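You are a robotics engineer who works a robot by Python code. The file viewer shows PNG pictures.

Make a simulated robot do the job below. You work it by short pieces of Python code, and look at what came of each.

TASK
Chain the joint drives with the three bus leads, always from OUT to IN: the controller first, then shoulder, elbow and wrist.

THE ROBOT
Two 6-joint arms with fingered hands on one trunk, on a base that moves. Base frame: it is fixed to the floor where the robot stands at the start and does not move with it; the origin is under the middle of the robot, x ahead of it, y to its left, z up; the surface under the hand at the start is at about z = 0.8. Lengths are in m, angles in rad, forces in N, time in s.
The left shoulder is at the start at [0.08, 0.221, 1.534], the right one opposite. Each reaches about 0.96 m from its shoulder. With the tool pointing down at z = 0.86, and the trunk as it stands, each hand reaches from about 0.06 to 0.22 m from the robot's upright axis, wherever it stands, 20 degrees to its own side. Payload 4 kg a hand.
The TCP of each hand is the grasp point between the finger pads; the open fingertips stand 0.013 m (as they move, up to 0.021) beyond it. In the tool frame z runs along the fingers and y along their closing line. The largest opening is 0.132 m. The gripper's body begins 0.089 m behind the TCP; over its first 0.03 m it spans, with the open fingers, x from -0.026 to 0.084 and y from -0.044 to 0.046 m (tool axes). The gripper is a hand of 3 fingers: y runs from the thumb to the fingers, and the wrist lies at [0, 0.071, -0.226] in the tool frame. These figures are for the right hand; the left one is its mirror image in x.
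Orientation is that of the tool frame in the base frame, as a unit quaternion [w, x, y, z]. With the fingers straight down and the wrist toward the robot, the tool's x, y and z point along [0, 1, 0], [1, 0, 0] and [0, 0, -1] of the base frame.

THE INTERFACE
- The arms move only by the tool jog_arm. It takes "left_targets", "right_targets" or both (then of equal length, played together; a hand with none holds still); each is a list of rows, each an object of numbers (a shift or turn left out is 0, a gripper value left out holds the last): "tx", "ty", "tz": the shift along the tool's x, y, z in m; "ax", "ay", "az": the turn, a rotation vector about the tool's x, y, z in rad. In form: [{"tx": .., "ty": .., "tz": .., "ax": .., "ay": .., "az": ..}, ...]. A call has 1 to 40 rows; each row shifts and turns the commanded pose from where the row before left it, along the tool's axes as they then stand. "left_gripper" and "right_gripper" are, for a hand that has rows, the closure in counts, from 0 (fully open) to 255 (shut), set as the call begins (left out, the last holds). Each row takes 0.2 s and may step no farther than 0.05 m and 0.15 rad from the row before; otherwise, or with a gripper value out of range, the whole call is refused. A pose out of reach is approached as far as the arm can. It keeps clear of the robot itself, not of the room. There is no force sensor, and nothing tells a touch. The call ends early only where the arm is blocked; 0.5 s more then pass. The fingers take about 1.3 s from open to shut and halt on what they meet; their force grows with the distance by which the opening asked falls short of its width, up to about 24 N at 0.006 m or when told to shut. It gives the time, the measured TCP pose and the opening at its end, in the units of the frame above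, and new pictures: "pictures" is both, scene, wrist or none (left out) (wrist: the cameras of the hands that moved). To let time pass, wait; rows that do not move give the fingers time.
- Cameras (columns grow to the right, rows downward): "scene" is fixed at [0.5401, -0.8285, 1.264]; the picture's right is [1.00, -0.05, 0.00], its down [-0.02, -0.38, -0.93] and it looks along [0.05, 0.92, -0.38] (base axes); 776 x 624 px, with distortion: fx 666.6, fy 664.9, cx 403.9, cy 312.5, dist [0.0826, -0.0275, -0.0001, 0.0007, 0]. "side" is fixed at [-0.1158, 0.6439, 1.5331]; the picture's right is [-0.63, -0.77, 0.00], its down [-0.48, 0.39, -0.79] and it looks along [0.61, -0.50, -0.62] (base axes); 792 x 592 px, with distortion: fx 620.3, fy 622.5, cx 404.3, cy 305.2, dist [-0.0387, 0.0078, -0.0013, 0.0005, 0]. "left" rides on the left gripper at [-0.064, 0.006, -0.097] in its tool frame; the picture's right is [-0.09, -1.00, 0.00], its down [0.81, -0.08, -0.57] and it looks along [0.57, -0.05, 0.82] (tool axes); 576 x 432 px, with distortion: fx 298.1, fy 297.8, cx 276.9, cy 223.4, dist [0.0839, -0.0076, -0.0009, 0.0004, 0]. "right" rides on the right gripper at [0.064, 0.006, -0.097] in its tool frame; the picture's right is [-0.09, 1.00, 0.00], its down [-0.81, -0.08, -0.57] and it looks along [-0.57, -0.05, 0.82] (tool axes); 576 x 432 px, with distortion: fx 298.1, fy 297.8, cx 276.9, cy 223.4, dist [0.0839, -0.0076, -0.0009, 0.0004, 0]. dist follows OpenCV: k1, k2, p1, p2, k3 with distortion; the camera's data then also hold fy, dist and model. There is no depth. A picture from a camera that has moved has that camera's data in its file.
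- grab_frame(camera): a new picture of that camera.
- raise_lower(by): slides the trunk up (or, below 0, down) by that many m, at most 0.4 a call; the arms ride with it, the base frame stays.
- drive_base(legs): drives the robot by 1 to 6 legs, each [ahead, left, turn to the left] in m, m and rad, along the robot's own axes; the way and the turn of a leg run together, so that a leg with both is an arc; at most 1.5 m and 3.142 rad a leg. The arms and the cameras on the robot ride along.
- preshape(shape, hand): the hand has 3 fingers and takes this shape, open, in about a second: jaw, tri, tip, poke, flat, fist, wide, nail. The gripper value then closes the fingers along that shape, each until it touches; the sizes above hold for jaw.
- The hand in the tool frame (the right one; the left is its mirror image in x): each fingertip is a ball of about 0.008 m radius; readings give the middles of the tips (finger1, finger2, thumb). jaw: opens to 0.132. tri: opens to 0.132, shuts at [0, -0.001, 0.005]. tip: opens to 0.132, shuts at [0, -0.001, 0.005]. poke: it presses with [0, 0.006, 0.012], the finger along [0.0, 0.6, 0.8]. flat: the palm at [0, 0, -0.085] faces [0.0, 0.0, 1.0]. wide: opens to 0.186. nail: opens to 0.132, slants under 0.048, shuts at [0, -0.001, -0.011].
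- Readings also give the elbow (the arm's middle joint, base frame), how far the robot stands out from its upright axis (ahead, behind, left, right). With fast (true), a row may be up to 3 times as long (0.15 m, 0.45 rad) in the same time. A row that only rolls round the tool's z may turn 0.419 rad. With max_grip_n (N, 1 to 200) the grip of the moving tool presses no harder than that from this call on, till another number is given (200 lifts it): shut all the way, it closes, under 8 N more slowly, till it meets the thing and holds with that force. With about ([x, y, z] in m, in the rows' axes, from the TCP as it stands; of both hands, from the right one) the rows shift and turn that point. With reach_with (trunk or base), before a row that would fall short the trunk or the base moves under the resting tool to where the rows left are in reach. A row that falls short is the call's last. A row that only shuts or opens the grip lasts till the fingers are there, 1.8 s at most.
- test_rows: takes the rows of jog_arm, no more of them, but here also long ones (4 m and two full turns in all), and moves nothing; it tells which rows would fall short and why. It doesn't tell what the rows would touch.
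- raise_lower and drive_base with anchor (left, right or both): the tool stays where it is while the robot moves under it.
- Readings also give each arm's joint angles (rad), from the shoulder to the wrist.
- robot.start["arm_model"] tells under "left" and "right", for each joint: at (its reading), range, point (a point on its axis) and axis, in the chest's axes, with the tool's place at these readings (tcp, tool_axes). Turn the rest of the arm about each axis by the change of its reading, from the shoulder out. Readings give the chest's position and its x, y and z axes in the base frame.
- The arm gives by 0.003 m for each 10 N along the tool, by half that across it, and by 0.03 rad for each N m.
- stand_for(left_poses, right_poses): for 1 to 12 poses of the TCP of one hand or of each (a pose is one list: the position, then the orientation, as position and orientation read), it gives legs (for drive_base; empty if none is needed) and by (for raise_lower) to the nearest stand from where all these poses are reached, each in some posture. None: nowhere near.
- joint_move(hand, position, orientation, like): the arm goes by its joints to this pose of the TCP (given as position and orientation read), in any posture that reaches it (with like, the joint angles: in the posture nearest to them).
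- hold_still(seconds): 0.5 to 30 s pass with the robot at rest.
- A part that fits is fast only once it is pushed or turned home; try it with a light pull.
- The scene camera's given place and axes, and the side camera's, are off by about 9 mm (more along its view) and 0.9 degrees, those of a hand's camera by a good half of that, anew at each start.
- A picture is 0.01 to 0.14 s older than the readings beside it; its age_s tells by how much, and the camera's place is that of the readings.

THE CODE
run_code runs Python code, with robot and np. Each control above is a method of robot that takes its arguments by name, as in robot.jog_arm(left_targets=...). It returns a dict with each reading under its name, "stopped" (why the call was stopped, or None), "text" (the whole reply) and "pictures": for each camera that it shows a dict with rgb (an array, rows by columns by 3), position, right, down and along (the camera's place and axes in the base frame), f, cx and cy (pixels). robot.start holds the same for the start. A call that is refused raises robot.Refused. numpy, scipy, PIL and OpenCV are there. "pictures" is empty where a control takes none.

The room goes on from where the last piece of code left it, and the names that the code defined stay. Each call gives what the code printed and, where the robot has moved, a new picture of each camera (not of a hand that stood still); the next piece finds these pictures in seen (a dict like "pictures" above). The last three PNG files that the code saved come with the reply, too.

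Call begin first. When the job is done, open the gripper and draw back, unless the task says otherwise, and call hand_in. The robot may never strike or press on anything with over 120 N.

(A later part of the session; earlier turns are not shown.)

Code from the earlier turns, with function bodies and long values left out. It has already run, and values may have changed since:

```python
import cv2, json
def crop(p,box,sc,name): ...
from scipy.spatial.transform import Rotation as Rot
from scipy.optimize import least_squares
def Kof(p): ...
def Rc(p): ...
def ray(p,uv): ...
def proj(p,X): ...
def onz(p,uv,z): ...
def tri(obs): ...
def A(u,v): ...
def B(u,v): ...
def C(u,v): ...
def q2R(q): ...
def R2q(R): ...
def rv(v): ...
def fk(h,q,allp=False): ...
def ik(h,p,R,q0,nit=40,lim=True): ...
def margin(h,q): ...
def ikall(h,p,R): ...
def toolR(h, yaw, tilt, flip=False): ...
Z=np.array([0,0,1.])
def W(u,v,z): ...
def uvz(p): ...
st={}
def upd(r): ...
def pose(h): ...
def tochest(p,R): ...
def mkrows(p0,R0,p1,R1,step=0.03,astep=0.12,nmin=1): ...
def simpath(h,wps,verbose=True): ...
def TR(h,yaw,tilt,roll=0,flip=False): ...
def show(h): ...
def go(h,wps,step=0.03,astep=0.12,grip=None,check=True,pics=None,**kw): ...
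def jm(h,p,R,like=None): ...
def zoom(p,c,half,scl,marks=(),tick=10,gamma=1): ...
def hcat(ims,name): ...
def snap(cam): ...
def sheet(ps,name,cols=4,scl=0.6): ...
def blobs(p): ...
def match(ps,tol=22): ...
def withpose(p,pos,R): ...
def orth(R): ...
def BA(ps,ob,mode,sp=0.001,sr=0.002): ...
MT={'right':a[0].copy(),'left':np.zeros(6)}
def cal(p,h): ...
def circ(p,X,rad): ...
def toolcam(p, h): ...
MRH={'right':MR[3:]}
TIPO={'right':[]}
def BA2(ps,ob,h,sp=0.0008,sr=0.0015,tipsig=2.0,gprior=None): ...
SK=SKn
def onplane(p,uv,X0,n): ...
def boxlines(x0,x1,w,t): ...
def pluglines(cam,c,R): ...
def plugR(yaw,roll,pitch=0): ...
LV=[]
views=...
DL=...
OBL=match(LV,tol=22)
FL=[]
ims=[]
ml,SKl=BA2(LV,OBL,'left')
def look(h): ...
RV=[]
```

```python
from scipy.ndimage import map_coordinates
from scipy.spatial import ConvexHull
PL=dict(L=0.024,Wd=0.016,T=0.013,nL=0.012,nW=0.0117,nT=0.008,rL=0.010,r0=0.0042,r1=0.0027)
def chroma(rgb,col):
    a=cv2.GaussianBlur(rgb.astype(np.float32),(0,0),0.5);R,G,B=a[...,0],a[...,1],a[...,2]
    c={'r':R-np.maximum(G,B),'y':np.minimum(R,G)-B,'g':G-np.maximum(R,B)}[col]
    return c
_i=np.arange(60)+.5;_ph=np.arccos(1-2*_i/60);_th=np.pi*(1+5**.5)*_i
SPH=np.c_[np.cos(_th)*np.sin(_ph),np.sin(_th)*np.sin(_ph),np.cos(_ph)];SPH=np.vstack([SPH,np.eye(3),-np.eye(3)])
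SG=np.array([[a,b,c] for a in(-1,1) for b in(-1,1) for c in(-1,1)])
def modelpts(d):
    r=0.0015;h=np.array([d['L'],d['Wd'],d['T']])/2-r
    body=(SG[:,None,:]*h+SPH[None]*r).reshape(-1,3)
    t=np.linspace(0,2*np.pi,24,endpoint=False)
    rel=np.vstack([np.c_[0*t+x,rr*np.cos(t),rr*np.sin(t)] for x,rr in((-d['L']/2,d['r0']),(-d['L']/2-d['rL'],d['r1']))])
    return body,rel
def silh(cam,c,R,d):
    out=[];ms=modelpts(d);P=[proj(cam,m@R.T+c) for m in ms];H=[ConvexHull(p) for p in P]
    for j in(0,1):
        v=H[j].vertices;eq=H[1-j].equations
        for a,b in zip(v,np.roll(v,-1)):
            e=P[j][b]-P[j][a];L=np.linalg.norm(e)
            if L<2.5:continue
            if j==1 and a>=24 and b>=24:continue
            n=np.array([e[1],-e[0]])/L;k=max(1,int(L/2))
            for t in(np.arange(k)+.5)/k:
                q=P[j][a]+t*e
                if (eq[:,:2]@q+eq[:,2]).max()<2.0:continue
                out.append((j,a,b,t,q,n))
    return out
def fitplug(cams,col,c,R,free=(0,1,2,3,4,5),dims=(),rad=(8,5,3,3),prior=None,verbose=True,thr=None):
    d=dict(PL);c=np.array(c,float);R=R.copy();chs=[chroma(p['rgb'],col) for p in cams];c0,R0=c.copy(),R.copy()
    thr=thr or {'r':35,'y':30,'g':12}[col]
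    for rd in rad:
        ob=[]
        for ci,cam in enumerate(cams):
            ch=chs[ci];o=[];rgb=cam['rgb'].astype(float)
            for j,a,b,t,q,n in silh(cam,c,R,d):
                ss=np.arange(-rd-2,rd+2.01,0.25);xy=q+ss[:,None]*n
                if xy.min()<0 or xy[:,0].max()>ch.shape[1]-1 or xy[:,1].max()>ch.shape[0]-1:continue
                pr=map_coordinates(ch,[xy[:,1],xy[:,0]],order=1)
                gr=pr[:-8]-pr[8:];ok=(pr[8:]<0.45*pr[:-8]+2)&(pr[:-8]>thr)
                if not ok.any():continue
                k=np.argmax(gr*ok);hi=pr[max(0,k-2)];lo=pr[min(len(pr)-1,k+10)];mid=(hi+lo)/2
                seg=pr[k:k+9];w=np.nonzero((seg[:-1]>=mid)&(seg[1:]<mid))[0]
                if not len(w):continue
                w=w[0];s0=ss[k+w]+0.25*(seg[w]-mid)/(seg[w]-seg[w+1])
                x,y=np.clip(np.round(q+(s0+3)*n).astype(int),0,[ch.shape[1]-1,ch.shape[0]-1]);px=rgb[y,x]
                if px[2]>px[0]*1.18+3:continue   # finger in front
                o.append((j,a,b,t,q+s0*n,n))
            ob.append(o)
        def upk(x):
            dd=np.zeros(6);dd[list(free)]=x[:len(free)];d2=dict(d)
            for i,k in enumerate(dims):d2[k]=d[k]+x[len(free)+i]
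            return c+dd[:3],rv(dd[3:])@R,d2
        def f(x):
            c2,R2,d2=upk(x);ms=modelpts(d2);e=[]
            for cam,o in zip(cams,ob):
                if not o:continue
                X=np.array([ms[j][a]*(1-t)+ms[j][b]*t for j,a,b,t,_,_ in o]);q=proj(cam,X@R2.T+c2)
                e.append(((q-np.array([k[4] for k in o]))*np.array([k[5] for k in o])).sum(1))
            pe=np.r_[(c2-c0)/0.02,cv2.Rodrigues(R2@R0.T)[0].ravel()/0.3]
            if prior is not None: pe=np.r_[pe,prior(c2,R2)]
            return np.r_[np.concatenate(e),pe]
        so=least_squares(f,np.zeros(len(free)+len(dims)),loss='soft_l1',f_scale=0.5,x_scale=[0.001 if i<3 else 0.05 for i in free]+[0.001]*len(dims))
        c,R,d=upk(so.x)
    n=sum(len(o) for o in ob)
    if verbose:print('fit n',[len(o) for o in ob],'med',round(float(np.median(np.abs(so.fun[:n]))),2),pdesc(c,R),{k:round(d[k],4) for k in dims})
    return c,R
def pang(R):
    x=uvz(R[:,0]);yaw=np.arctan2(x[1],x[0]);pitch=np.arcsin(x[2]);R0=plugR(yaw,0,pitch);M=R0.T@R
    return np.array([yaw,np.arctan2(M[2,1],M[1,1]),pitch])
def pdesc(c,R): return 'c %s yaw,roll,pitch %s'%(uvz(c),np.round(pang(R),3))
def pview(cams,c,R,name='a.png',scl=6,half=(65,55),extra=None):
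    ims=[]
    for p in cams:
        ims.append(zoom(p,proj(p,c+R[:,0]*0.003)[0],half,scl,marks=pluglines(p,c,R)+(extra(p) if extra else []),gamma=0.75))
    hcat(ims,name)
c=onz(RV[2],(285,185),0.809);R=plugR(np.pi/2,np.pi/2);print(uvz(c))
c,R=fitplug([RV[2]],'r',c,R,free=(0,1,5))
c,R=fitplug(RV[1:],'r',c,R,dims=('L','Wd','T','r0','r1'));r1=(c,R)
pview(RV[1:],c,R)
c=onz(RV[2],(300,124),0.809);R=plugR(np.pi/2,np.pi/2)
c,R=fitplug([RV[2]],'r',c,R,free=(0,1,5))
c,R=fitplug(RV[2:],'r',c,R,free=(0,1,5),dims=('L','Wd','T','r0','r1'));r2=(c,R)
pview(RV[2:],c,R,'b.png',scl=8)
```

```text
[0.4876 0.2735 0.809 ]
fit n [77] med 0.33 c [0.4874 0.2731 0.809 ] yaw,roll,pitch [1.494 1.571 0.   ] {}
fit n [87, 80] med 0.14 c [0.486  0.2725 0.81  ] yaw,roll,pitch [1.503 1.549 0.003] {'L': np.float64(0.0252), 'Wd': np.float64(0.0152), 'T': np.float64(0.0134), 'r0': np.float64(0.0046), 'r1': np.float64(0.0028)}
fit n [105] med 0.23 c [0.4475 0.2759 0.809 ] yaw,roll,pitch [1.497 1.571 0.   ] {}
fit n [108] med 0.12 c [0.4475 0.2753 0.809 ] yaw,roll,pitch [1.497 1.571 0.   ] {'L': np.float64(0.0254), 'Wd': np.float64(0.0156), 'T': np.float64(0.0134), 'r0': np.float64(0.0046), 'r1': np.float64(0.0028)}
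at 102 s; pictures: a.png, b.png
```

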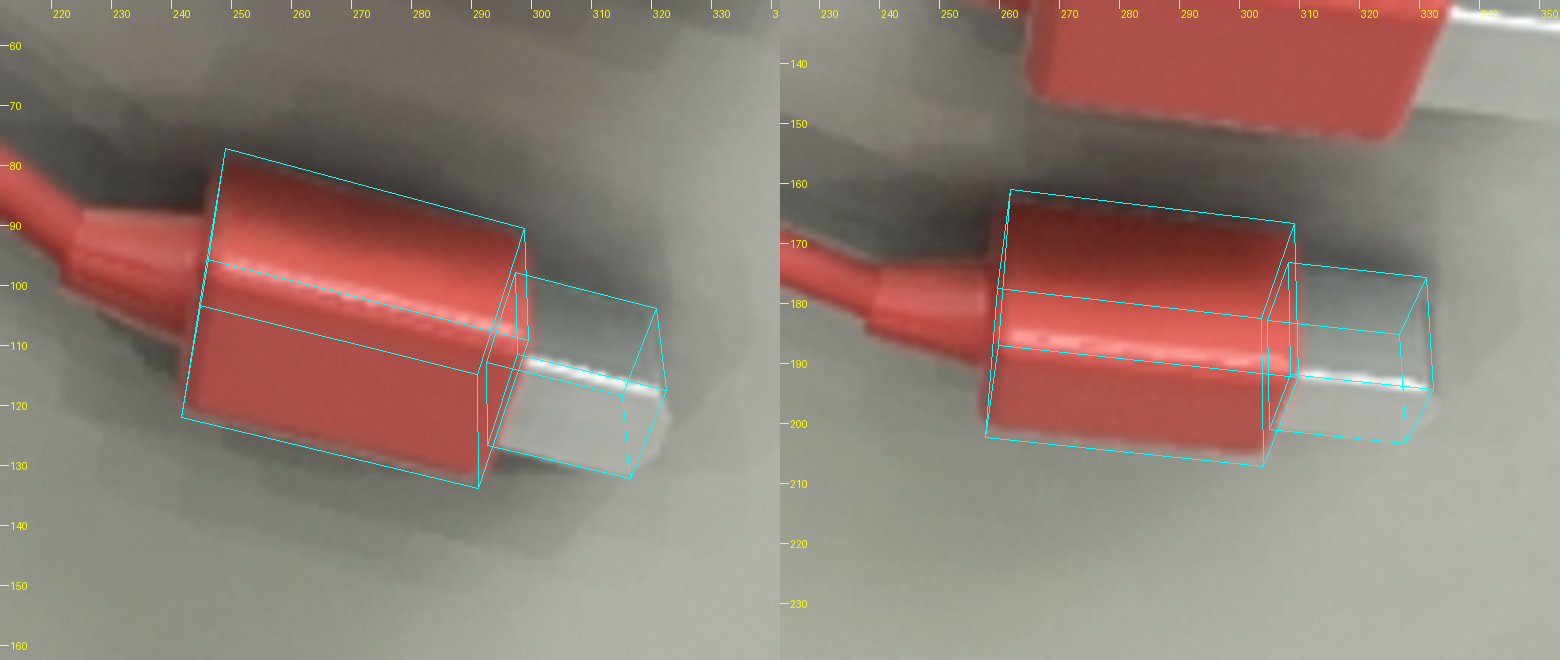

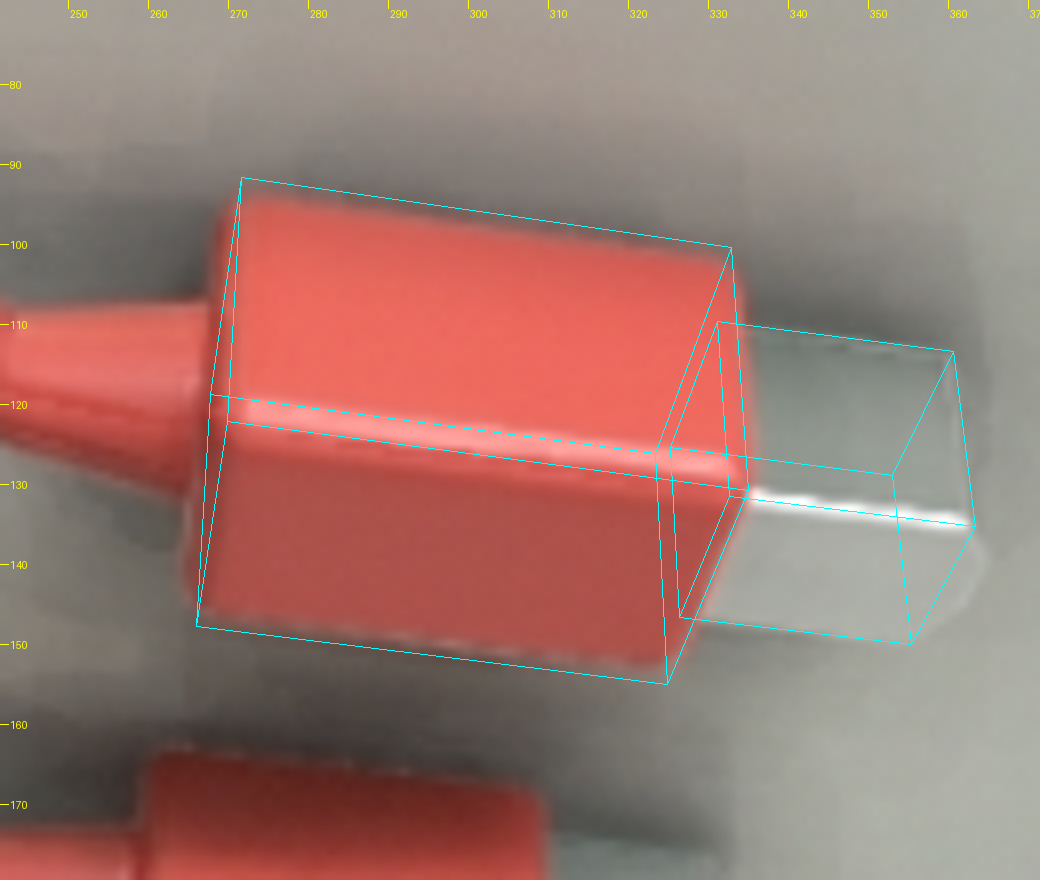

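```python
PL.update(L=0.0252,Wd=0.0155,T=0.0134,r0=0.0046,r1=0.0028,nL=0.0125)
TZ=0.8015
CMD={}
def sync(h=None):
    for k in([h] if h else['left','right']): CMD[k]=pose(k)
sync()
def go(h,wps,step=0.03,astep=0.12,grip=None,check=True,pics=None,blend=0.35,quiet=False,**kw):
    if not isinstance(wps,list): wps=[wps]
    if check and not simpath(h,wps,False):
        simpath(h,wps); raise Exception('path not ok')
    p0,R0=CMD[h];rows=[]
    if np.linalg.norm(p0-pose(h)[0])>0.02: print('resync');sync(h);p0,R0=CMD[h]
    for p1,R1 in wps:
        rows+=mkrows(p0,R0,p1,R1,step,astep);p0,R0=p1,R1
    for k in range(0,len(rows),40):
        a={h+'_targets':rows[k:k+40]};a.update(kw)
        if grip is not None:a[h+'_gripper']=grip
        if pics and k+40>=len(rows):a['pictures']=pics
        r=upd(robot.jog_arm(**a))
        if r['stopped']:break
    p,R=pose(h);e=uvz(p-p0)*1000;w=Rot.from_matrix(R@R0.T).as_rotvec()
    if r['stopped']: sync(h)
    else: CMD[h]=(p0+blend*(p-p0),rv(blend*w)@R0)
    if not quiet:print(h,'at',uvz(p),'err mm',np.round(e,1),'rad',np.round(uvz(w),3),'w',st[h+'_grip_width'])
    return r
def grip(h,g,**kw):
    r=upd(robot.jog_arm(**{h+'_targets':[{}],h+'_gripper':g},**kw));print('grip',g,'w',st[h+'_grip_width'],st[h+'_fingertips']);return r
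def thumbpose(h,X,R):
    t=np.array(st[h+'_fingertips'][2]);t[0]=0;t[2]=0.004;return (X-R@t,R)
Rt=TR('left',0,0.3,-0.4)
print('thumb vs fingers height',(Rt@np.array([0,-0.036,0]))[2],(Rt@np.array([0,0.036,0]))[2])
go('left',(W(0.47,0.26,0.88),TR('left',0,0.3)),grip=150);grip('left',150)
c,R=r1;lat=np.cross(R[:,0],Z);lat/=np.linalg.norm(lat);print(uvz(lat))
X=np.r_[c[:2],TZ+0.0235+0.008]+lat*0.002
wp=thumbpose('left',X,Rt)
if (Rt@np.array([0,-0.036,0]))[2]<0:
    go('left',[(wp[0]+Z*0.02,Rt),wp]);p=look('left')
    c2,R2=fitplug([p],'r',c,R,free=(0,1,5));pview([p],c2,R2,half=(110,80),scl=5)
```

```text
thumb vs fingers height -0.01401906032311142 0.01401906032311142
left at [0.4696 0.2602 0.8765] err mm [-0.4  0.2 -3.5] rad [0.003 0.002 0.006] w 0.0858
grip 150 w 0.0485 [[-0.0119, 0.0327, 0.0046], [0.0118, 0.032, 0.0048], [0.0003, -0.0325, 0.0043]]
[ 0.9977 -0.0679  0.    ]
left at [0.4867 0.2455 0.8488] err mm [-0.1  1.5 -0.4] rad [-0.001  0.006 -0.001] w 0.0541
fit n [82] med 0.24 c [0.486  0.2722 0.81  ] yaw,roll,pitch [1.496 1.549 0.003] {}
at 106 s; pictures: scene, left, side, a.png
```

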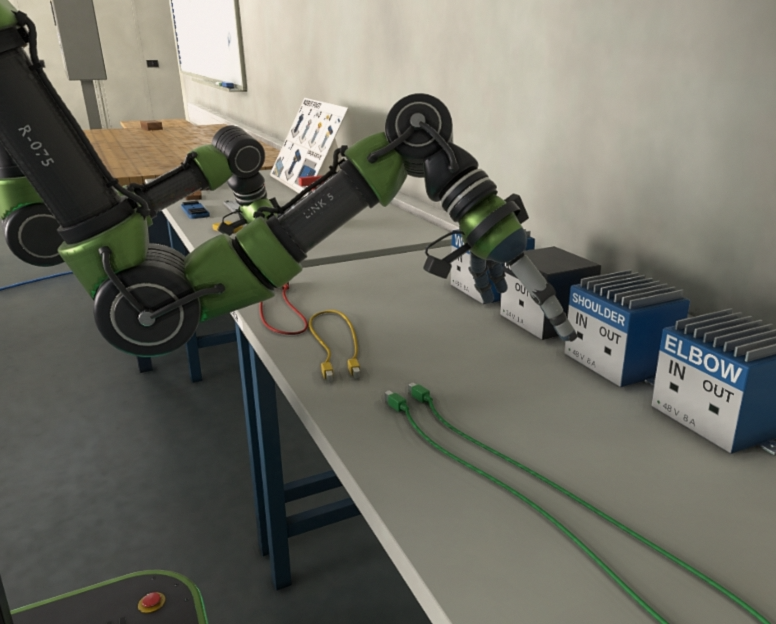

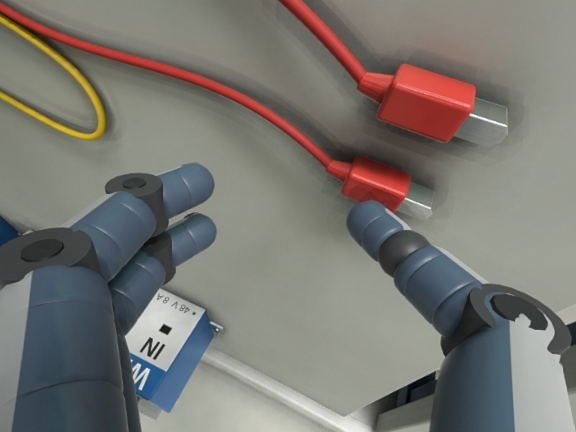

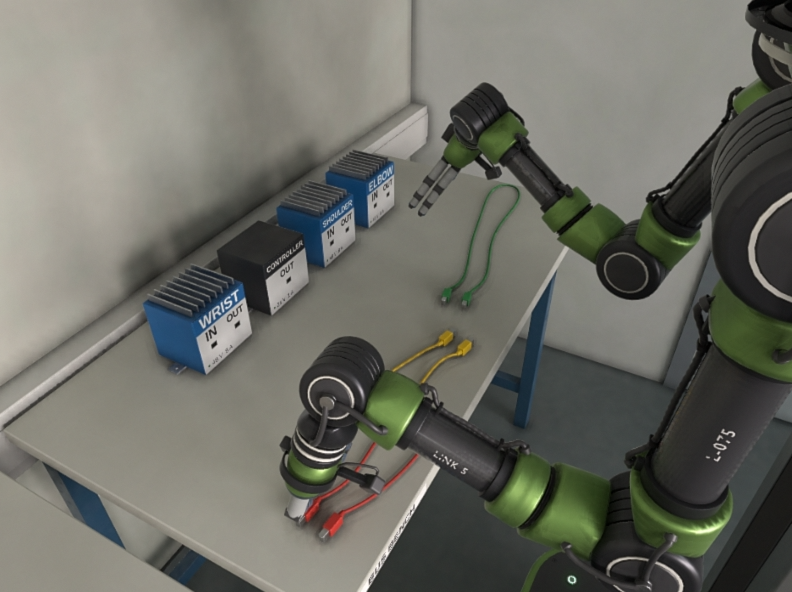

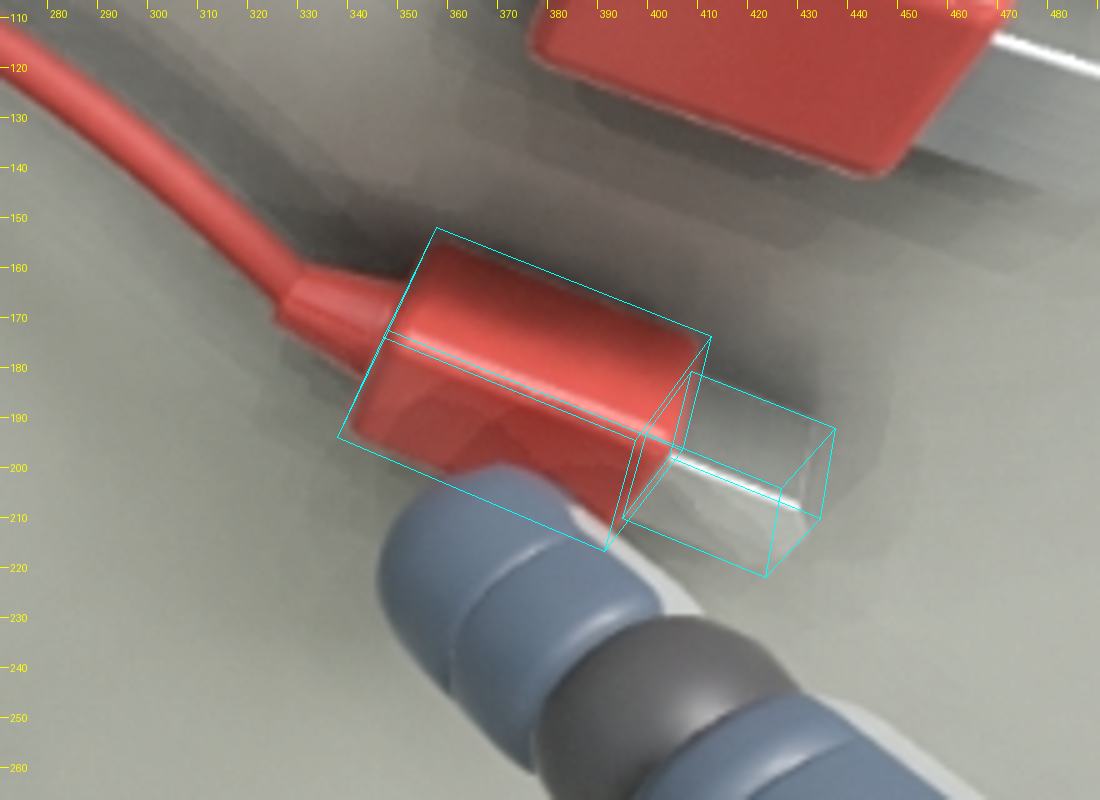

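```python
c,R=c2,R2
def tp(a,hh): return thumbpose('left',np.r_[c[:2],TZ+hh]+lat*a,Rt)
t0=np.array(st['left_fingertips'][2]);print(t0)
def tp(a,hh): return (np.r_[c[:2],TZ+hh]+lat*a-Rt@np.array([0,-0.036,0.004]),Rt)
go('left',tp(0.001,0.028));ps=[]
for a,hh in[(0.001,0.0222),(0.007,0.0228),(0.013,0.0225),(0.019,0.0215)]:
    go('left',tp(a,hh),step=0.002,blend=0);p=look('left');ps.append(zoom(p,(380,170),(110,90),3));print(st['left_fingertips'][2])
sheet(ps,'a.png',2,1)
```

```text
[-0.0005 -0.0365  0.0033]
left at [0.4861 0.2396 0.8468] err mm [ 0.4 -0.9 -0.2] rad [-0.002  0.003  0.002] w 0.0541
left at [0.4856 0.2416 0.8438] err mm [-0.2  1.1  2.6] rad [0.01  0.001 0.001] w 0.0528
[-0.0004, -0.0343, 0.0039]
left at [0.4904 0.241  0.8455] err mm [-1.4  0.9  3.7] rad [0.013 0.001 0.006] w 0.0542
[0.0006, -0.037, 0.0031]
left at [0.4988 0.2407 0.8458] err mm [1.  1.  4.3] rad [ 0.013  0.    -0.   ] w 0.0542
[0.0006, -0.037, 0.0031]
left at [0.5046 0.2371 0.8416] err mm [ 0.8 -2.2  1.1] rad [0.002 0.002 0.002] w 0.0548
[0.0006, -0.037, 0.0031]
at 114 s; pictures: scene, left, side, a.png
```

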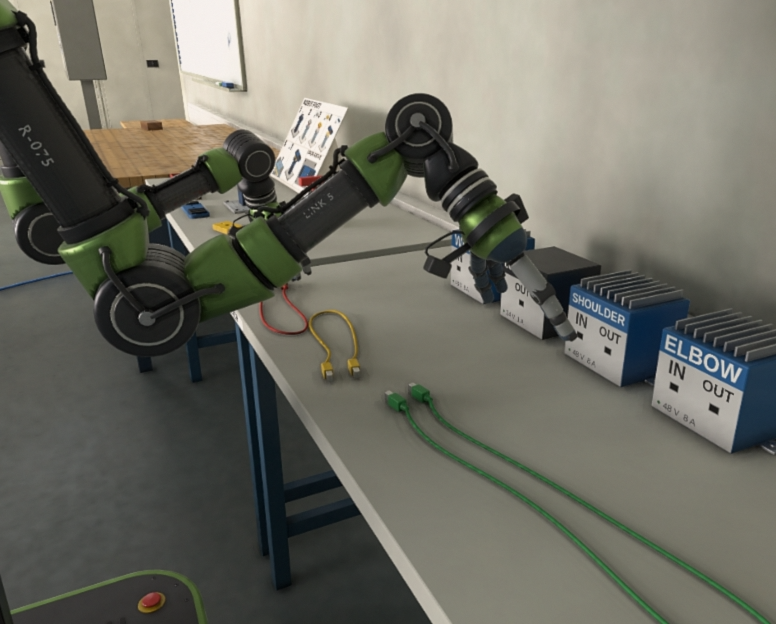

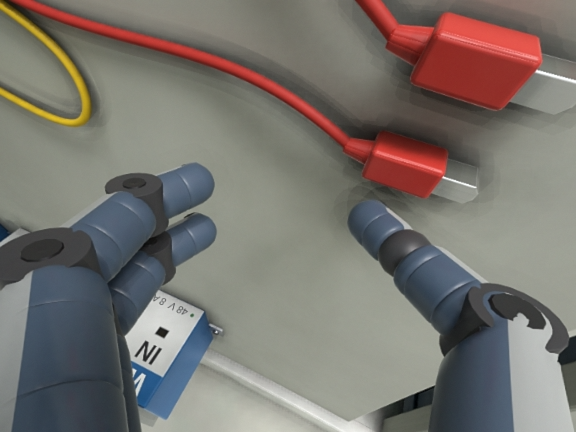

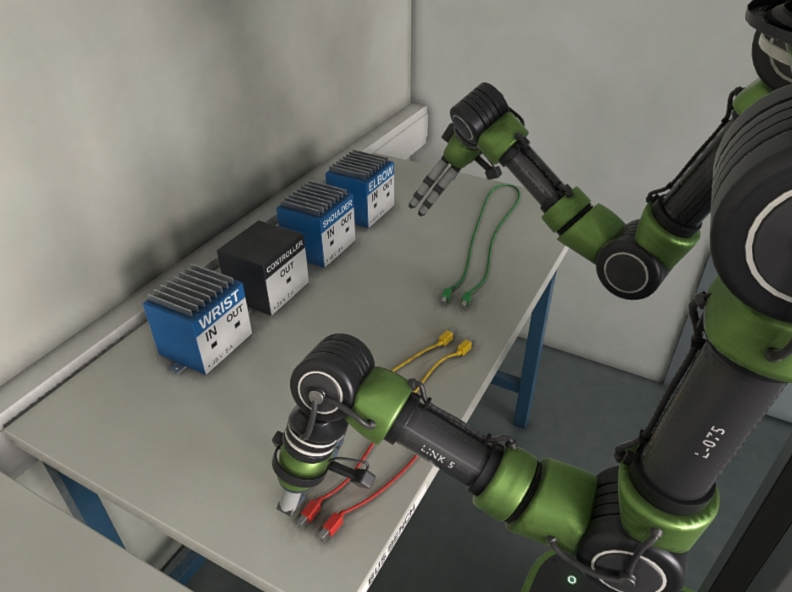

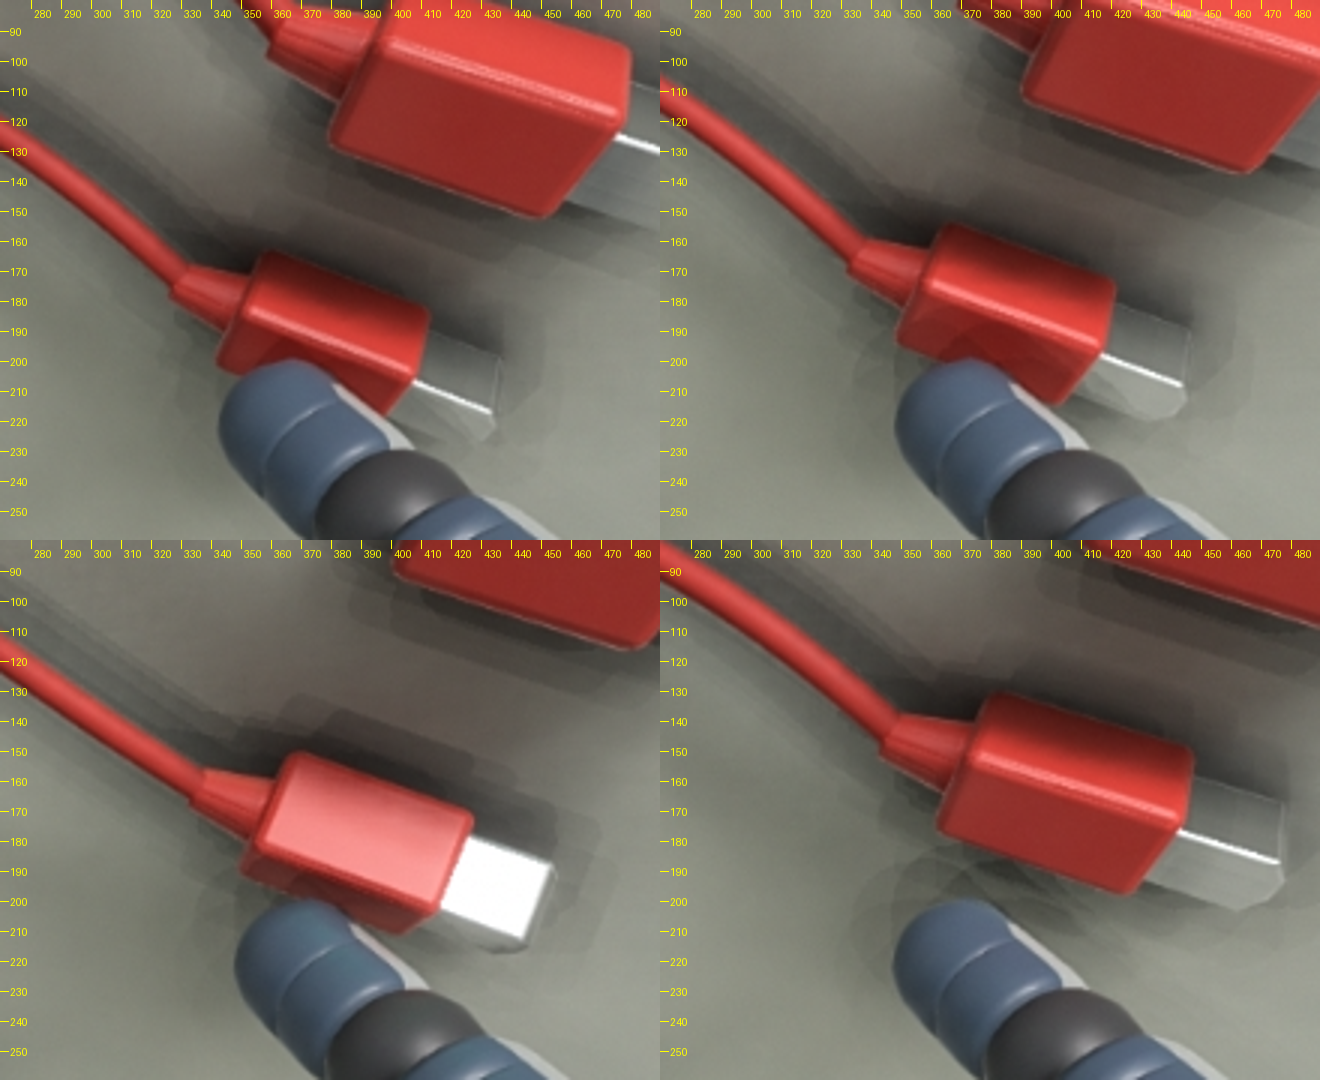

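```python
go('left',tp(0.019,0.035));go('left',tp(0.0,0.035));p=look('left')
c,R=fitplug([p],'r',c,R,free=(0,1,5));lat=np.cross(R[:,0],Z);lat/=np.linalg.norm(lat)
def tipw(p,i):
    tc=toolcam(p,p['h']);Rw=orth(Rc(p))@orth(Rc(tc)).T
    return p['position']+Rw@(p['tips'][i]-tc['position'])
ps=[];TL=[];cc,RR=c,R
for a,hh in[(-0.001,0.027),(-0.001,0.0245),(0.002,0.0245),(0.005,0.0245),(0.008,0.0245),(0.011,0.024)]:
    go('left',tp(a,hh),step=0.002,blend=0);p=look('left');TL.append(p)
    cc,RR=fitplug([p],'r',cc,RR);T=tipw(p,2);print('   thumb in plug frame',RR.T@(T-cc)*1000,'lat',(T-c)@lat*1000,'z',(T[2]-TZ)*1000)
    ps.append(zoom(p,(380,180),(80,65),3,marks=pluglines(p,cc,RR)))
sheet(ps,'a.png',3,1)
```

```text
left at [0.5036 0.237  0.8544] err mm [-0.2 -2.2  0.4] rad [0.004 0.004 0.002] w 0.0542
left at [0.4843 0.2413 0.8538] err mm [-0.5  0.7 -0.2] rad [ 0.001 -0.006  0.002] w 0.0542
fit n [94] med 0.37 c [0.4815 0.2726 0.81  ] yaw,roll,pitch [1.552 1.549 0.003] {}
left at [0.4801 0.2415 0.8468] err mm [0.8 0.5 0.8] rad [ 0.    -0.005  0.004] w 0.0542
fit n [69] med 0.13 c [0.4835 0.2739 0.809 ] yaw,roll,pitch [1.56  1.486 0.004] {}
   thumb in plug frame [-0.6573 18.3087  0.2792] lat 0.6847496527631151 z 25.730037264800053
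left at [0.4811 0.2412 0.8441] err mm [1.7 0.2 0.6] rad [ 0.005 -0.004  0.002] w 0.0541
fit n [71] med 0.12 c [0.4825 0.2722 0.8085] yaw,roll,pitch [1.569 1.48  0.016] {}
   thumb in plug frame [-1.3611 17.4671  1.0945] lat 0.5424665867485583 z 24.455152525221347
left at [0.4817 0.24   0.8459] err mm [-0.6 -1.   2.4] rad [ 0.007 -0.005  0.002] w 0.053
fit n [77] med 0.53 c [0.4843 0.2726 0.8076] yaw,roll,pitch [ 1.624  1.199 -0.001] {}
   thumb in plug frame [-2.2887 16.383   9.1847] lat 5.509557548973502 z 24.692604758351
left at [0.4838 0.2401 0.8452] err mm [-1.5 -0.8  1.7] rad [ 0.005 -0.004  0.002] w 0.0544
fit n [78] med 0.36 c [0.4832 0.272  0.8082] yaw,roll,pitch [ 1.6    1.306 -0.005] {}
   thumb in plug frame [-0.1328 16.2097  7.6759] lat 4.826004259146933 z 24.33354351187811
left at [0.4874 0.2413 0.8459] err mm [-1.   0.5  2.4] rad [ 0.007 -0.005  0.002] w 0.0537
fit n [89] med 0.14 c [0.4838 0.2719 0.809 ] yaw,roll,pitch [1.581 1.455 0.005] {}
   thumb in plug frame [-0.623  16.3661  8.4226] lat 8.78645132834052 z 24.754429068431726
left at [0.4917 0.2415 0.8446] err mm [0.3 0.7 1.6] rad [ 0.005 -0.004  0.004] w 0.054
fit n [93] med 0.16 c [0.4863 0.2728 0.8104] yaw,roll,pitch [1.586 1.573 0.017] {}
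   thumb in plug frame [-0.3047 16.5224  8.7869] lat 13.592340782277264 z 25.399485205535033
at 125 s; pictures: scene, left, side, a.png
```

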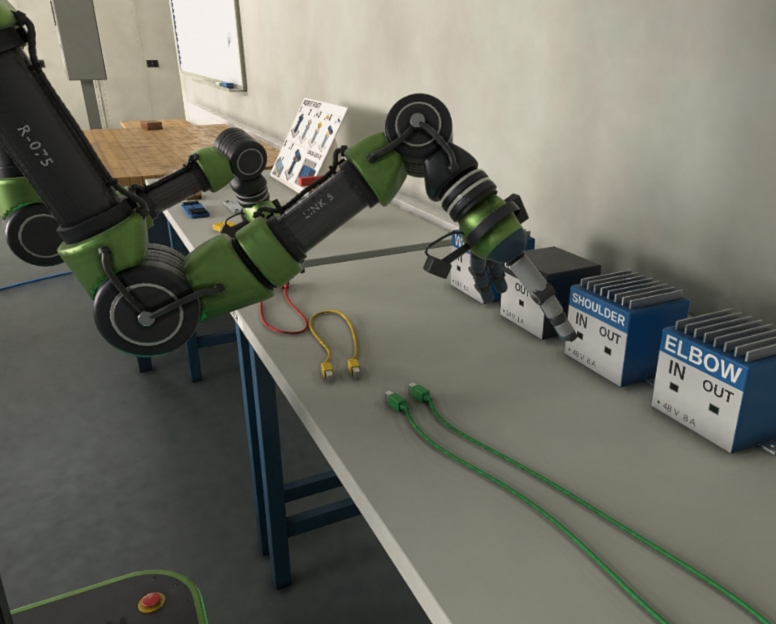

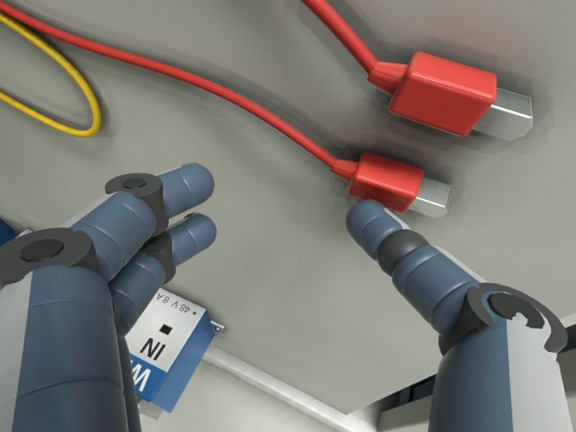

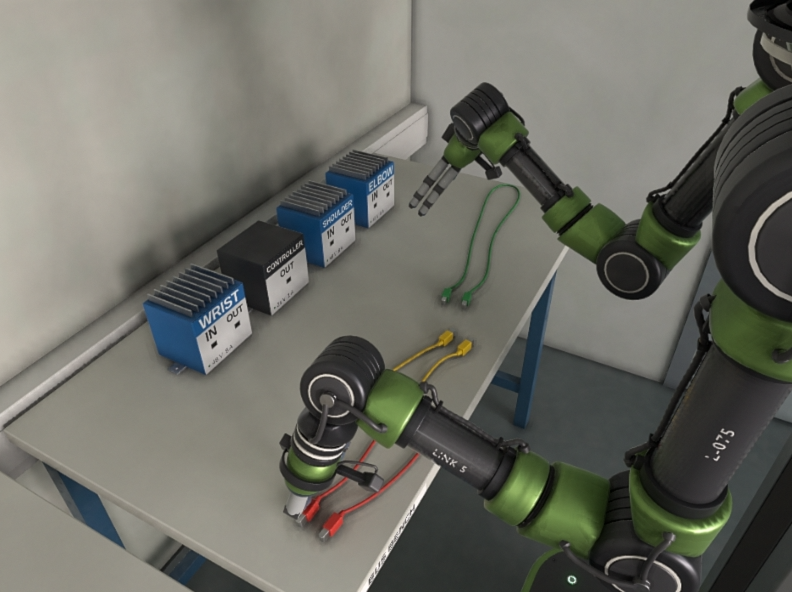

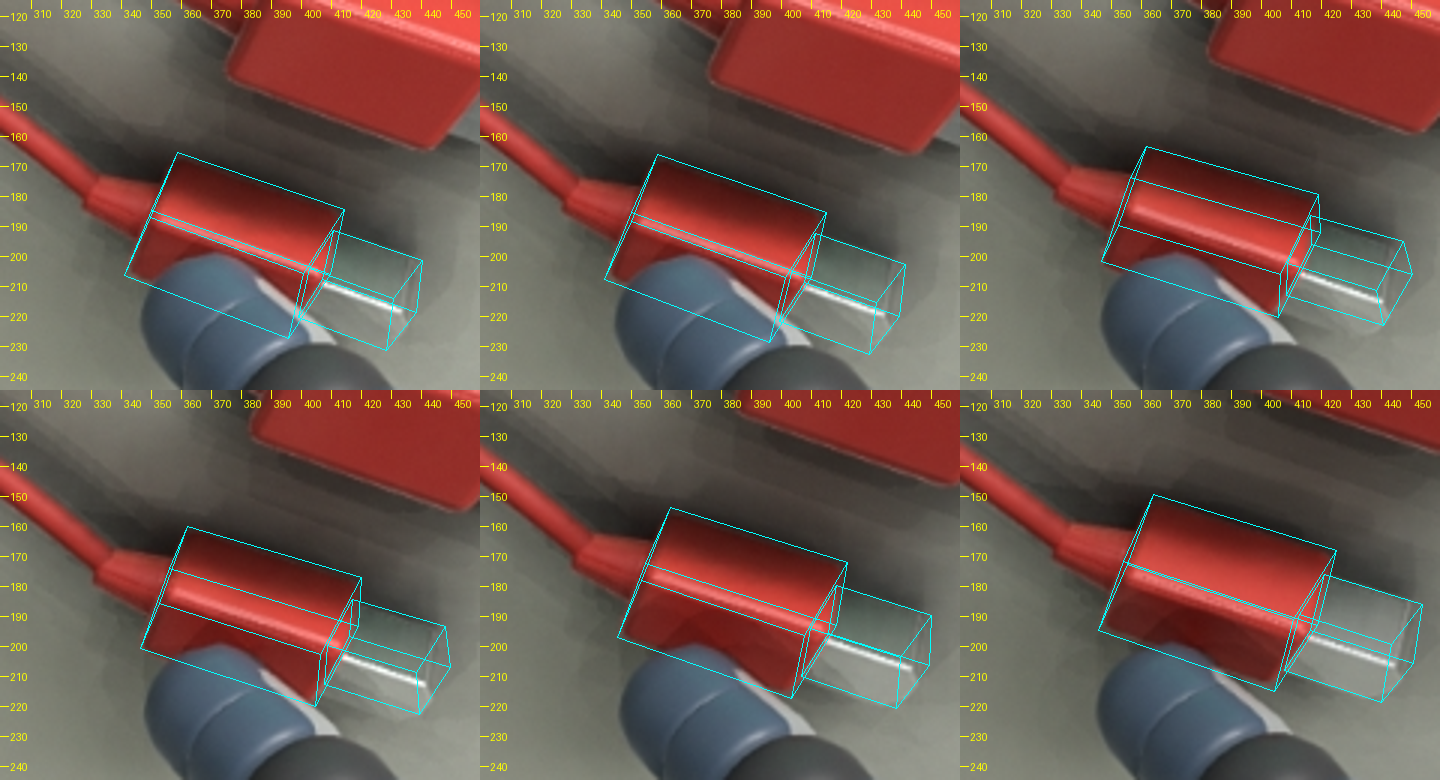

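```python
go('left',tp(0.011,0.05));grip('left',0);upd(robot.hold_still(seconds=1))
Rt=TR('left',0,0.2,-0.16)
def tp(a,hh): return (np.r_[c[:2],TZ+hh]+lat*a-Rt@np.array([0,-0.0745,0.004]),Rt)
go('left',[tp(0.0,0.05),tp(0.0,0.033)]);p=look('left')
c,R=fitplug([p],'r',W(0.484,0.272,0.8095),plugR(1.57,np.pi/2),free=(0,1,5));lat=np.cross(R[:,0],Z);lat/=np.linalg.norm(lat)
ps=[];TL=[];cc,RR=c,R
for a,hh in[(-0.001,0.026),(-0.001,0.0225),(0.003,0.0232),(0.007,0.0236),(0.011,0.0232),(0.015,0.0225)]:
    go('left',tp(a,hh),step=0.002,blend=0);p=look('left');TL.append(p)
    ps.append(zoom(p,(475,190),(80,65),3))
sheet(ps,'a.png',3,1)
```

```text
left at [0.4918 0.2395 0.8681] err mm [ 0.5 -1.2 -0.9] rad [ 0.001 -0.004 -0.   ] w 0.055
grip 0 w 0.1309 [[-0.0117, 0.0732, 0.0058], [0.0117, 0.0729, 0.0058], [-0.0004, -0.0746, 0.0042]]
left at [0.4803 0.2013 0.8494] err mm [-0.4  1.6 -0.8] rad [ 0.    -0.004  0.   ] w 0.1319
fit n [83] med 0.18 c [0.485  0.2711 0.8095] yaw,roll,pitch [1.561 1.571 0.   ] {}
left at [0.4841 0.1982 0.8435] err mm [ 0.8 -0.   0.3] rad [ 0.001 -0.002 -0.002] w 0.1319
left at [0.4837 0.1986 0.8403] err mm [0.5 0.4 0.6] rad [ 0.    -0.004 -0.001] w 0.132
left at [0.4875 0.1965 0.8408] err mm [ 0.3 -1.6  0.4] rad [ 0.001 -0.002  0.   ] w 0.132
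left at [0.4923 0.1972 0.84  ] err mm [ 1.1 -0.9 -0.8] rad [ 0.001 -0.002  0.   ] w 0.132
left at [0.4963 0.1982 0.8402] err mm [ 1.1  0.1 -0.2] rad [ 0.001 -0.002 -0.002] w 0.132
left at [0.4991 0.1971 0.8401] err mm [-0.1 -0.9  0.4] rad [ 0.001 -0.002 -0.002] w 0.132
at 138 s; pictures: scene, left, side, a.png
```

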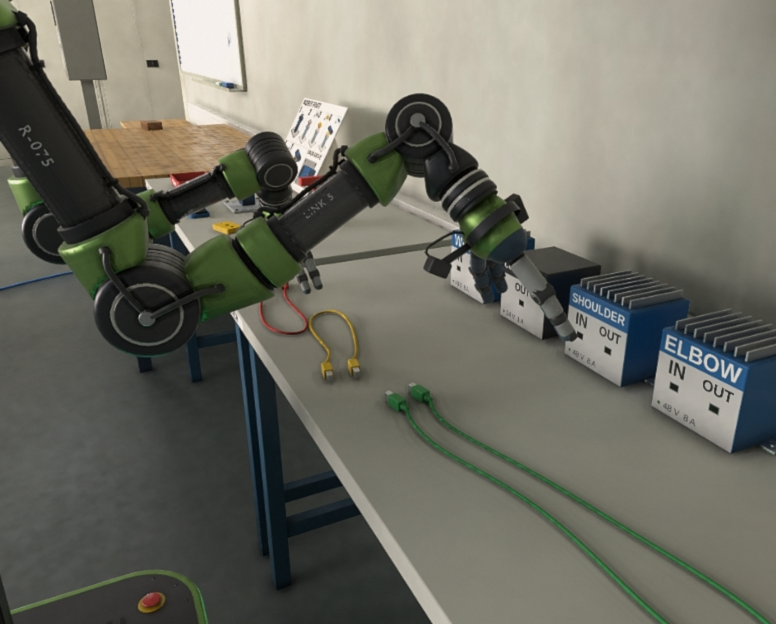

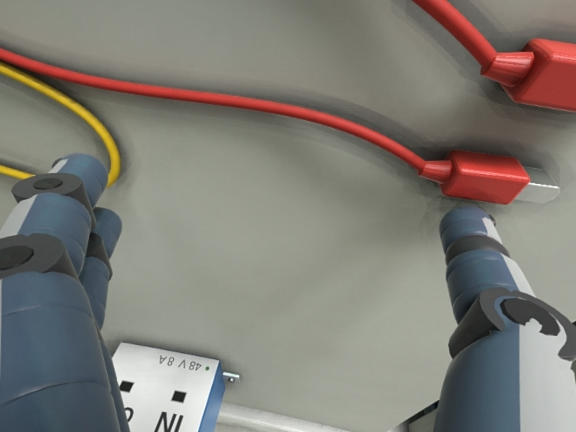

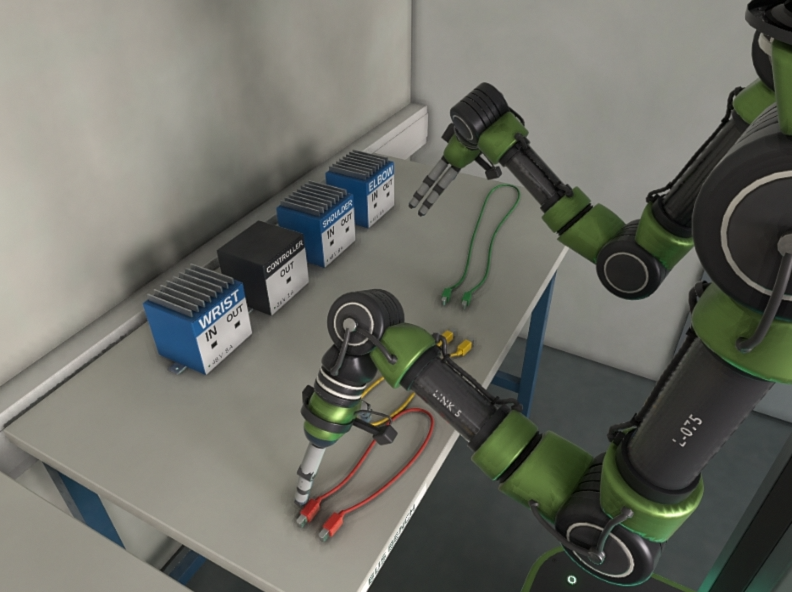

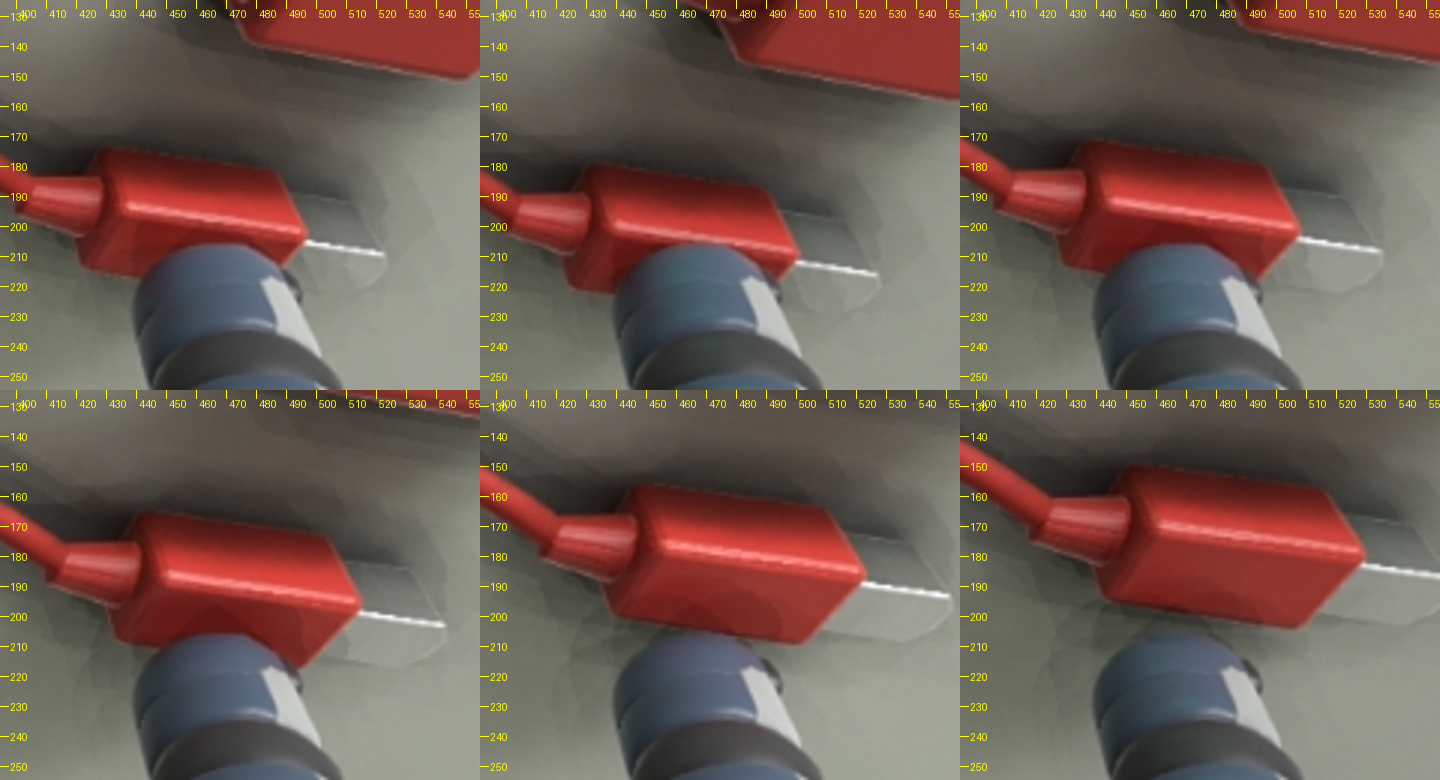

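```python
go('left',[tp(0.015,0.03),tp(-0.001,0.03)],quiet=True)
ps=[];TL=[]
for a,hh in[(-0.001,0.0205),(0.003,0.0212),(0.007,0.0214),(0.011,0.021),(0.015,0.0202),(0.019,0.019)]:
    go('left',tp(a,hh),step=0.002,blend=0);p=look('left');TL.append(p);print(st['left_fingertips'][2])
    ps.append(zoom(p,(475,190),(80,65),3))
sheet(ps,'a.png',3,1)
```

```text
left at [0.484  0.1975 0.8387] err mm [ 0.8 -0.7  1. ] rad [ 0.007 -0.003 -0.003] w 0.132
[0.0001, -0.0765, 0.0039]
left at [0.4879 0.1982 0.8399] err mm [0.6 0.  1.5] rad [ 0.01   0.002 -0.001] w 0.132
[-0.0003, -0.0749, 0.0034]
left at [0.4907 0.1979 0.84  ] err mm [-0.6 -0.2  1.4] rad [0.009 0.001 0.001] w 0.132
[-0.0003, -0.0749, 0.0034]
left at [0.4963 0.1978 0.8398] err mm [ 1.  -0.2  1.6] rad [ 0.008  0.001 -0.002] w 0.1314
[-0.0003, -0.0749, 0.0034]
left at [0.5005 0.1979 0.8398] err mm [ 1.3 -0.1  2.4] rad [ 0.012 -0.    -0.003] w 0.1318
[-0.0003, -0.0749, 0.0034]
left at [0.5038 0.1973 0.838 ] err mm [ 0.5 -0.7  1.8] rad [ 0.008  0.001 -0.004] w 0.1316
[-0.0003, -0.0749, 0.0034]
at 148 s; pictures: scene, left, side, a.png
```

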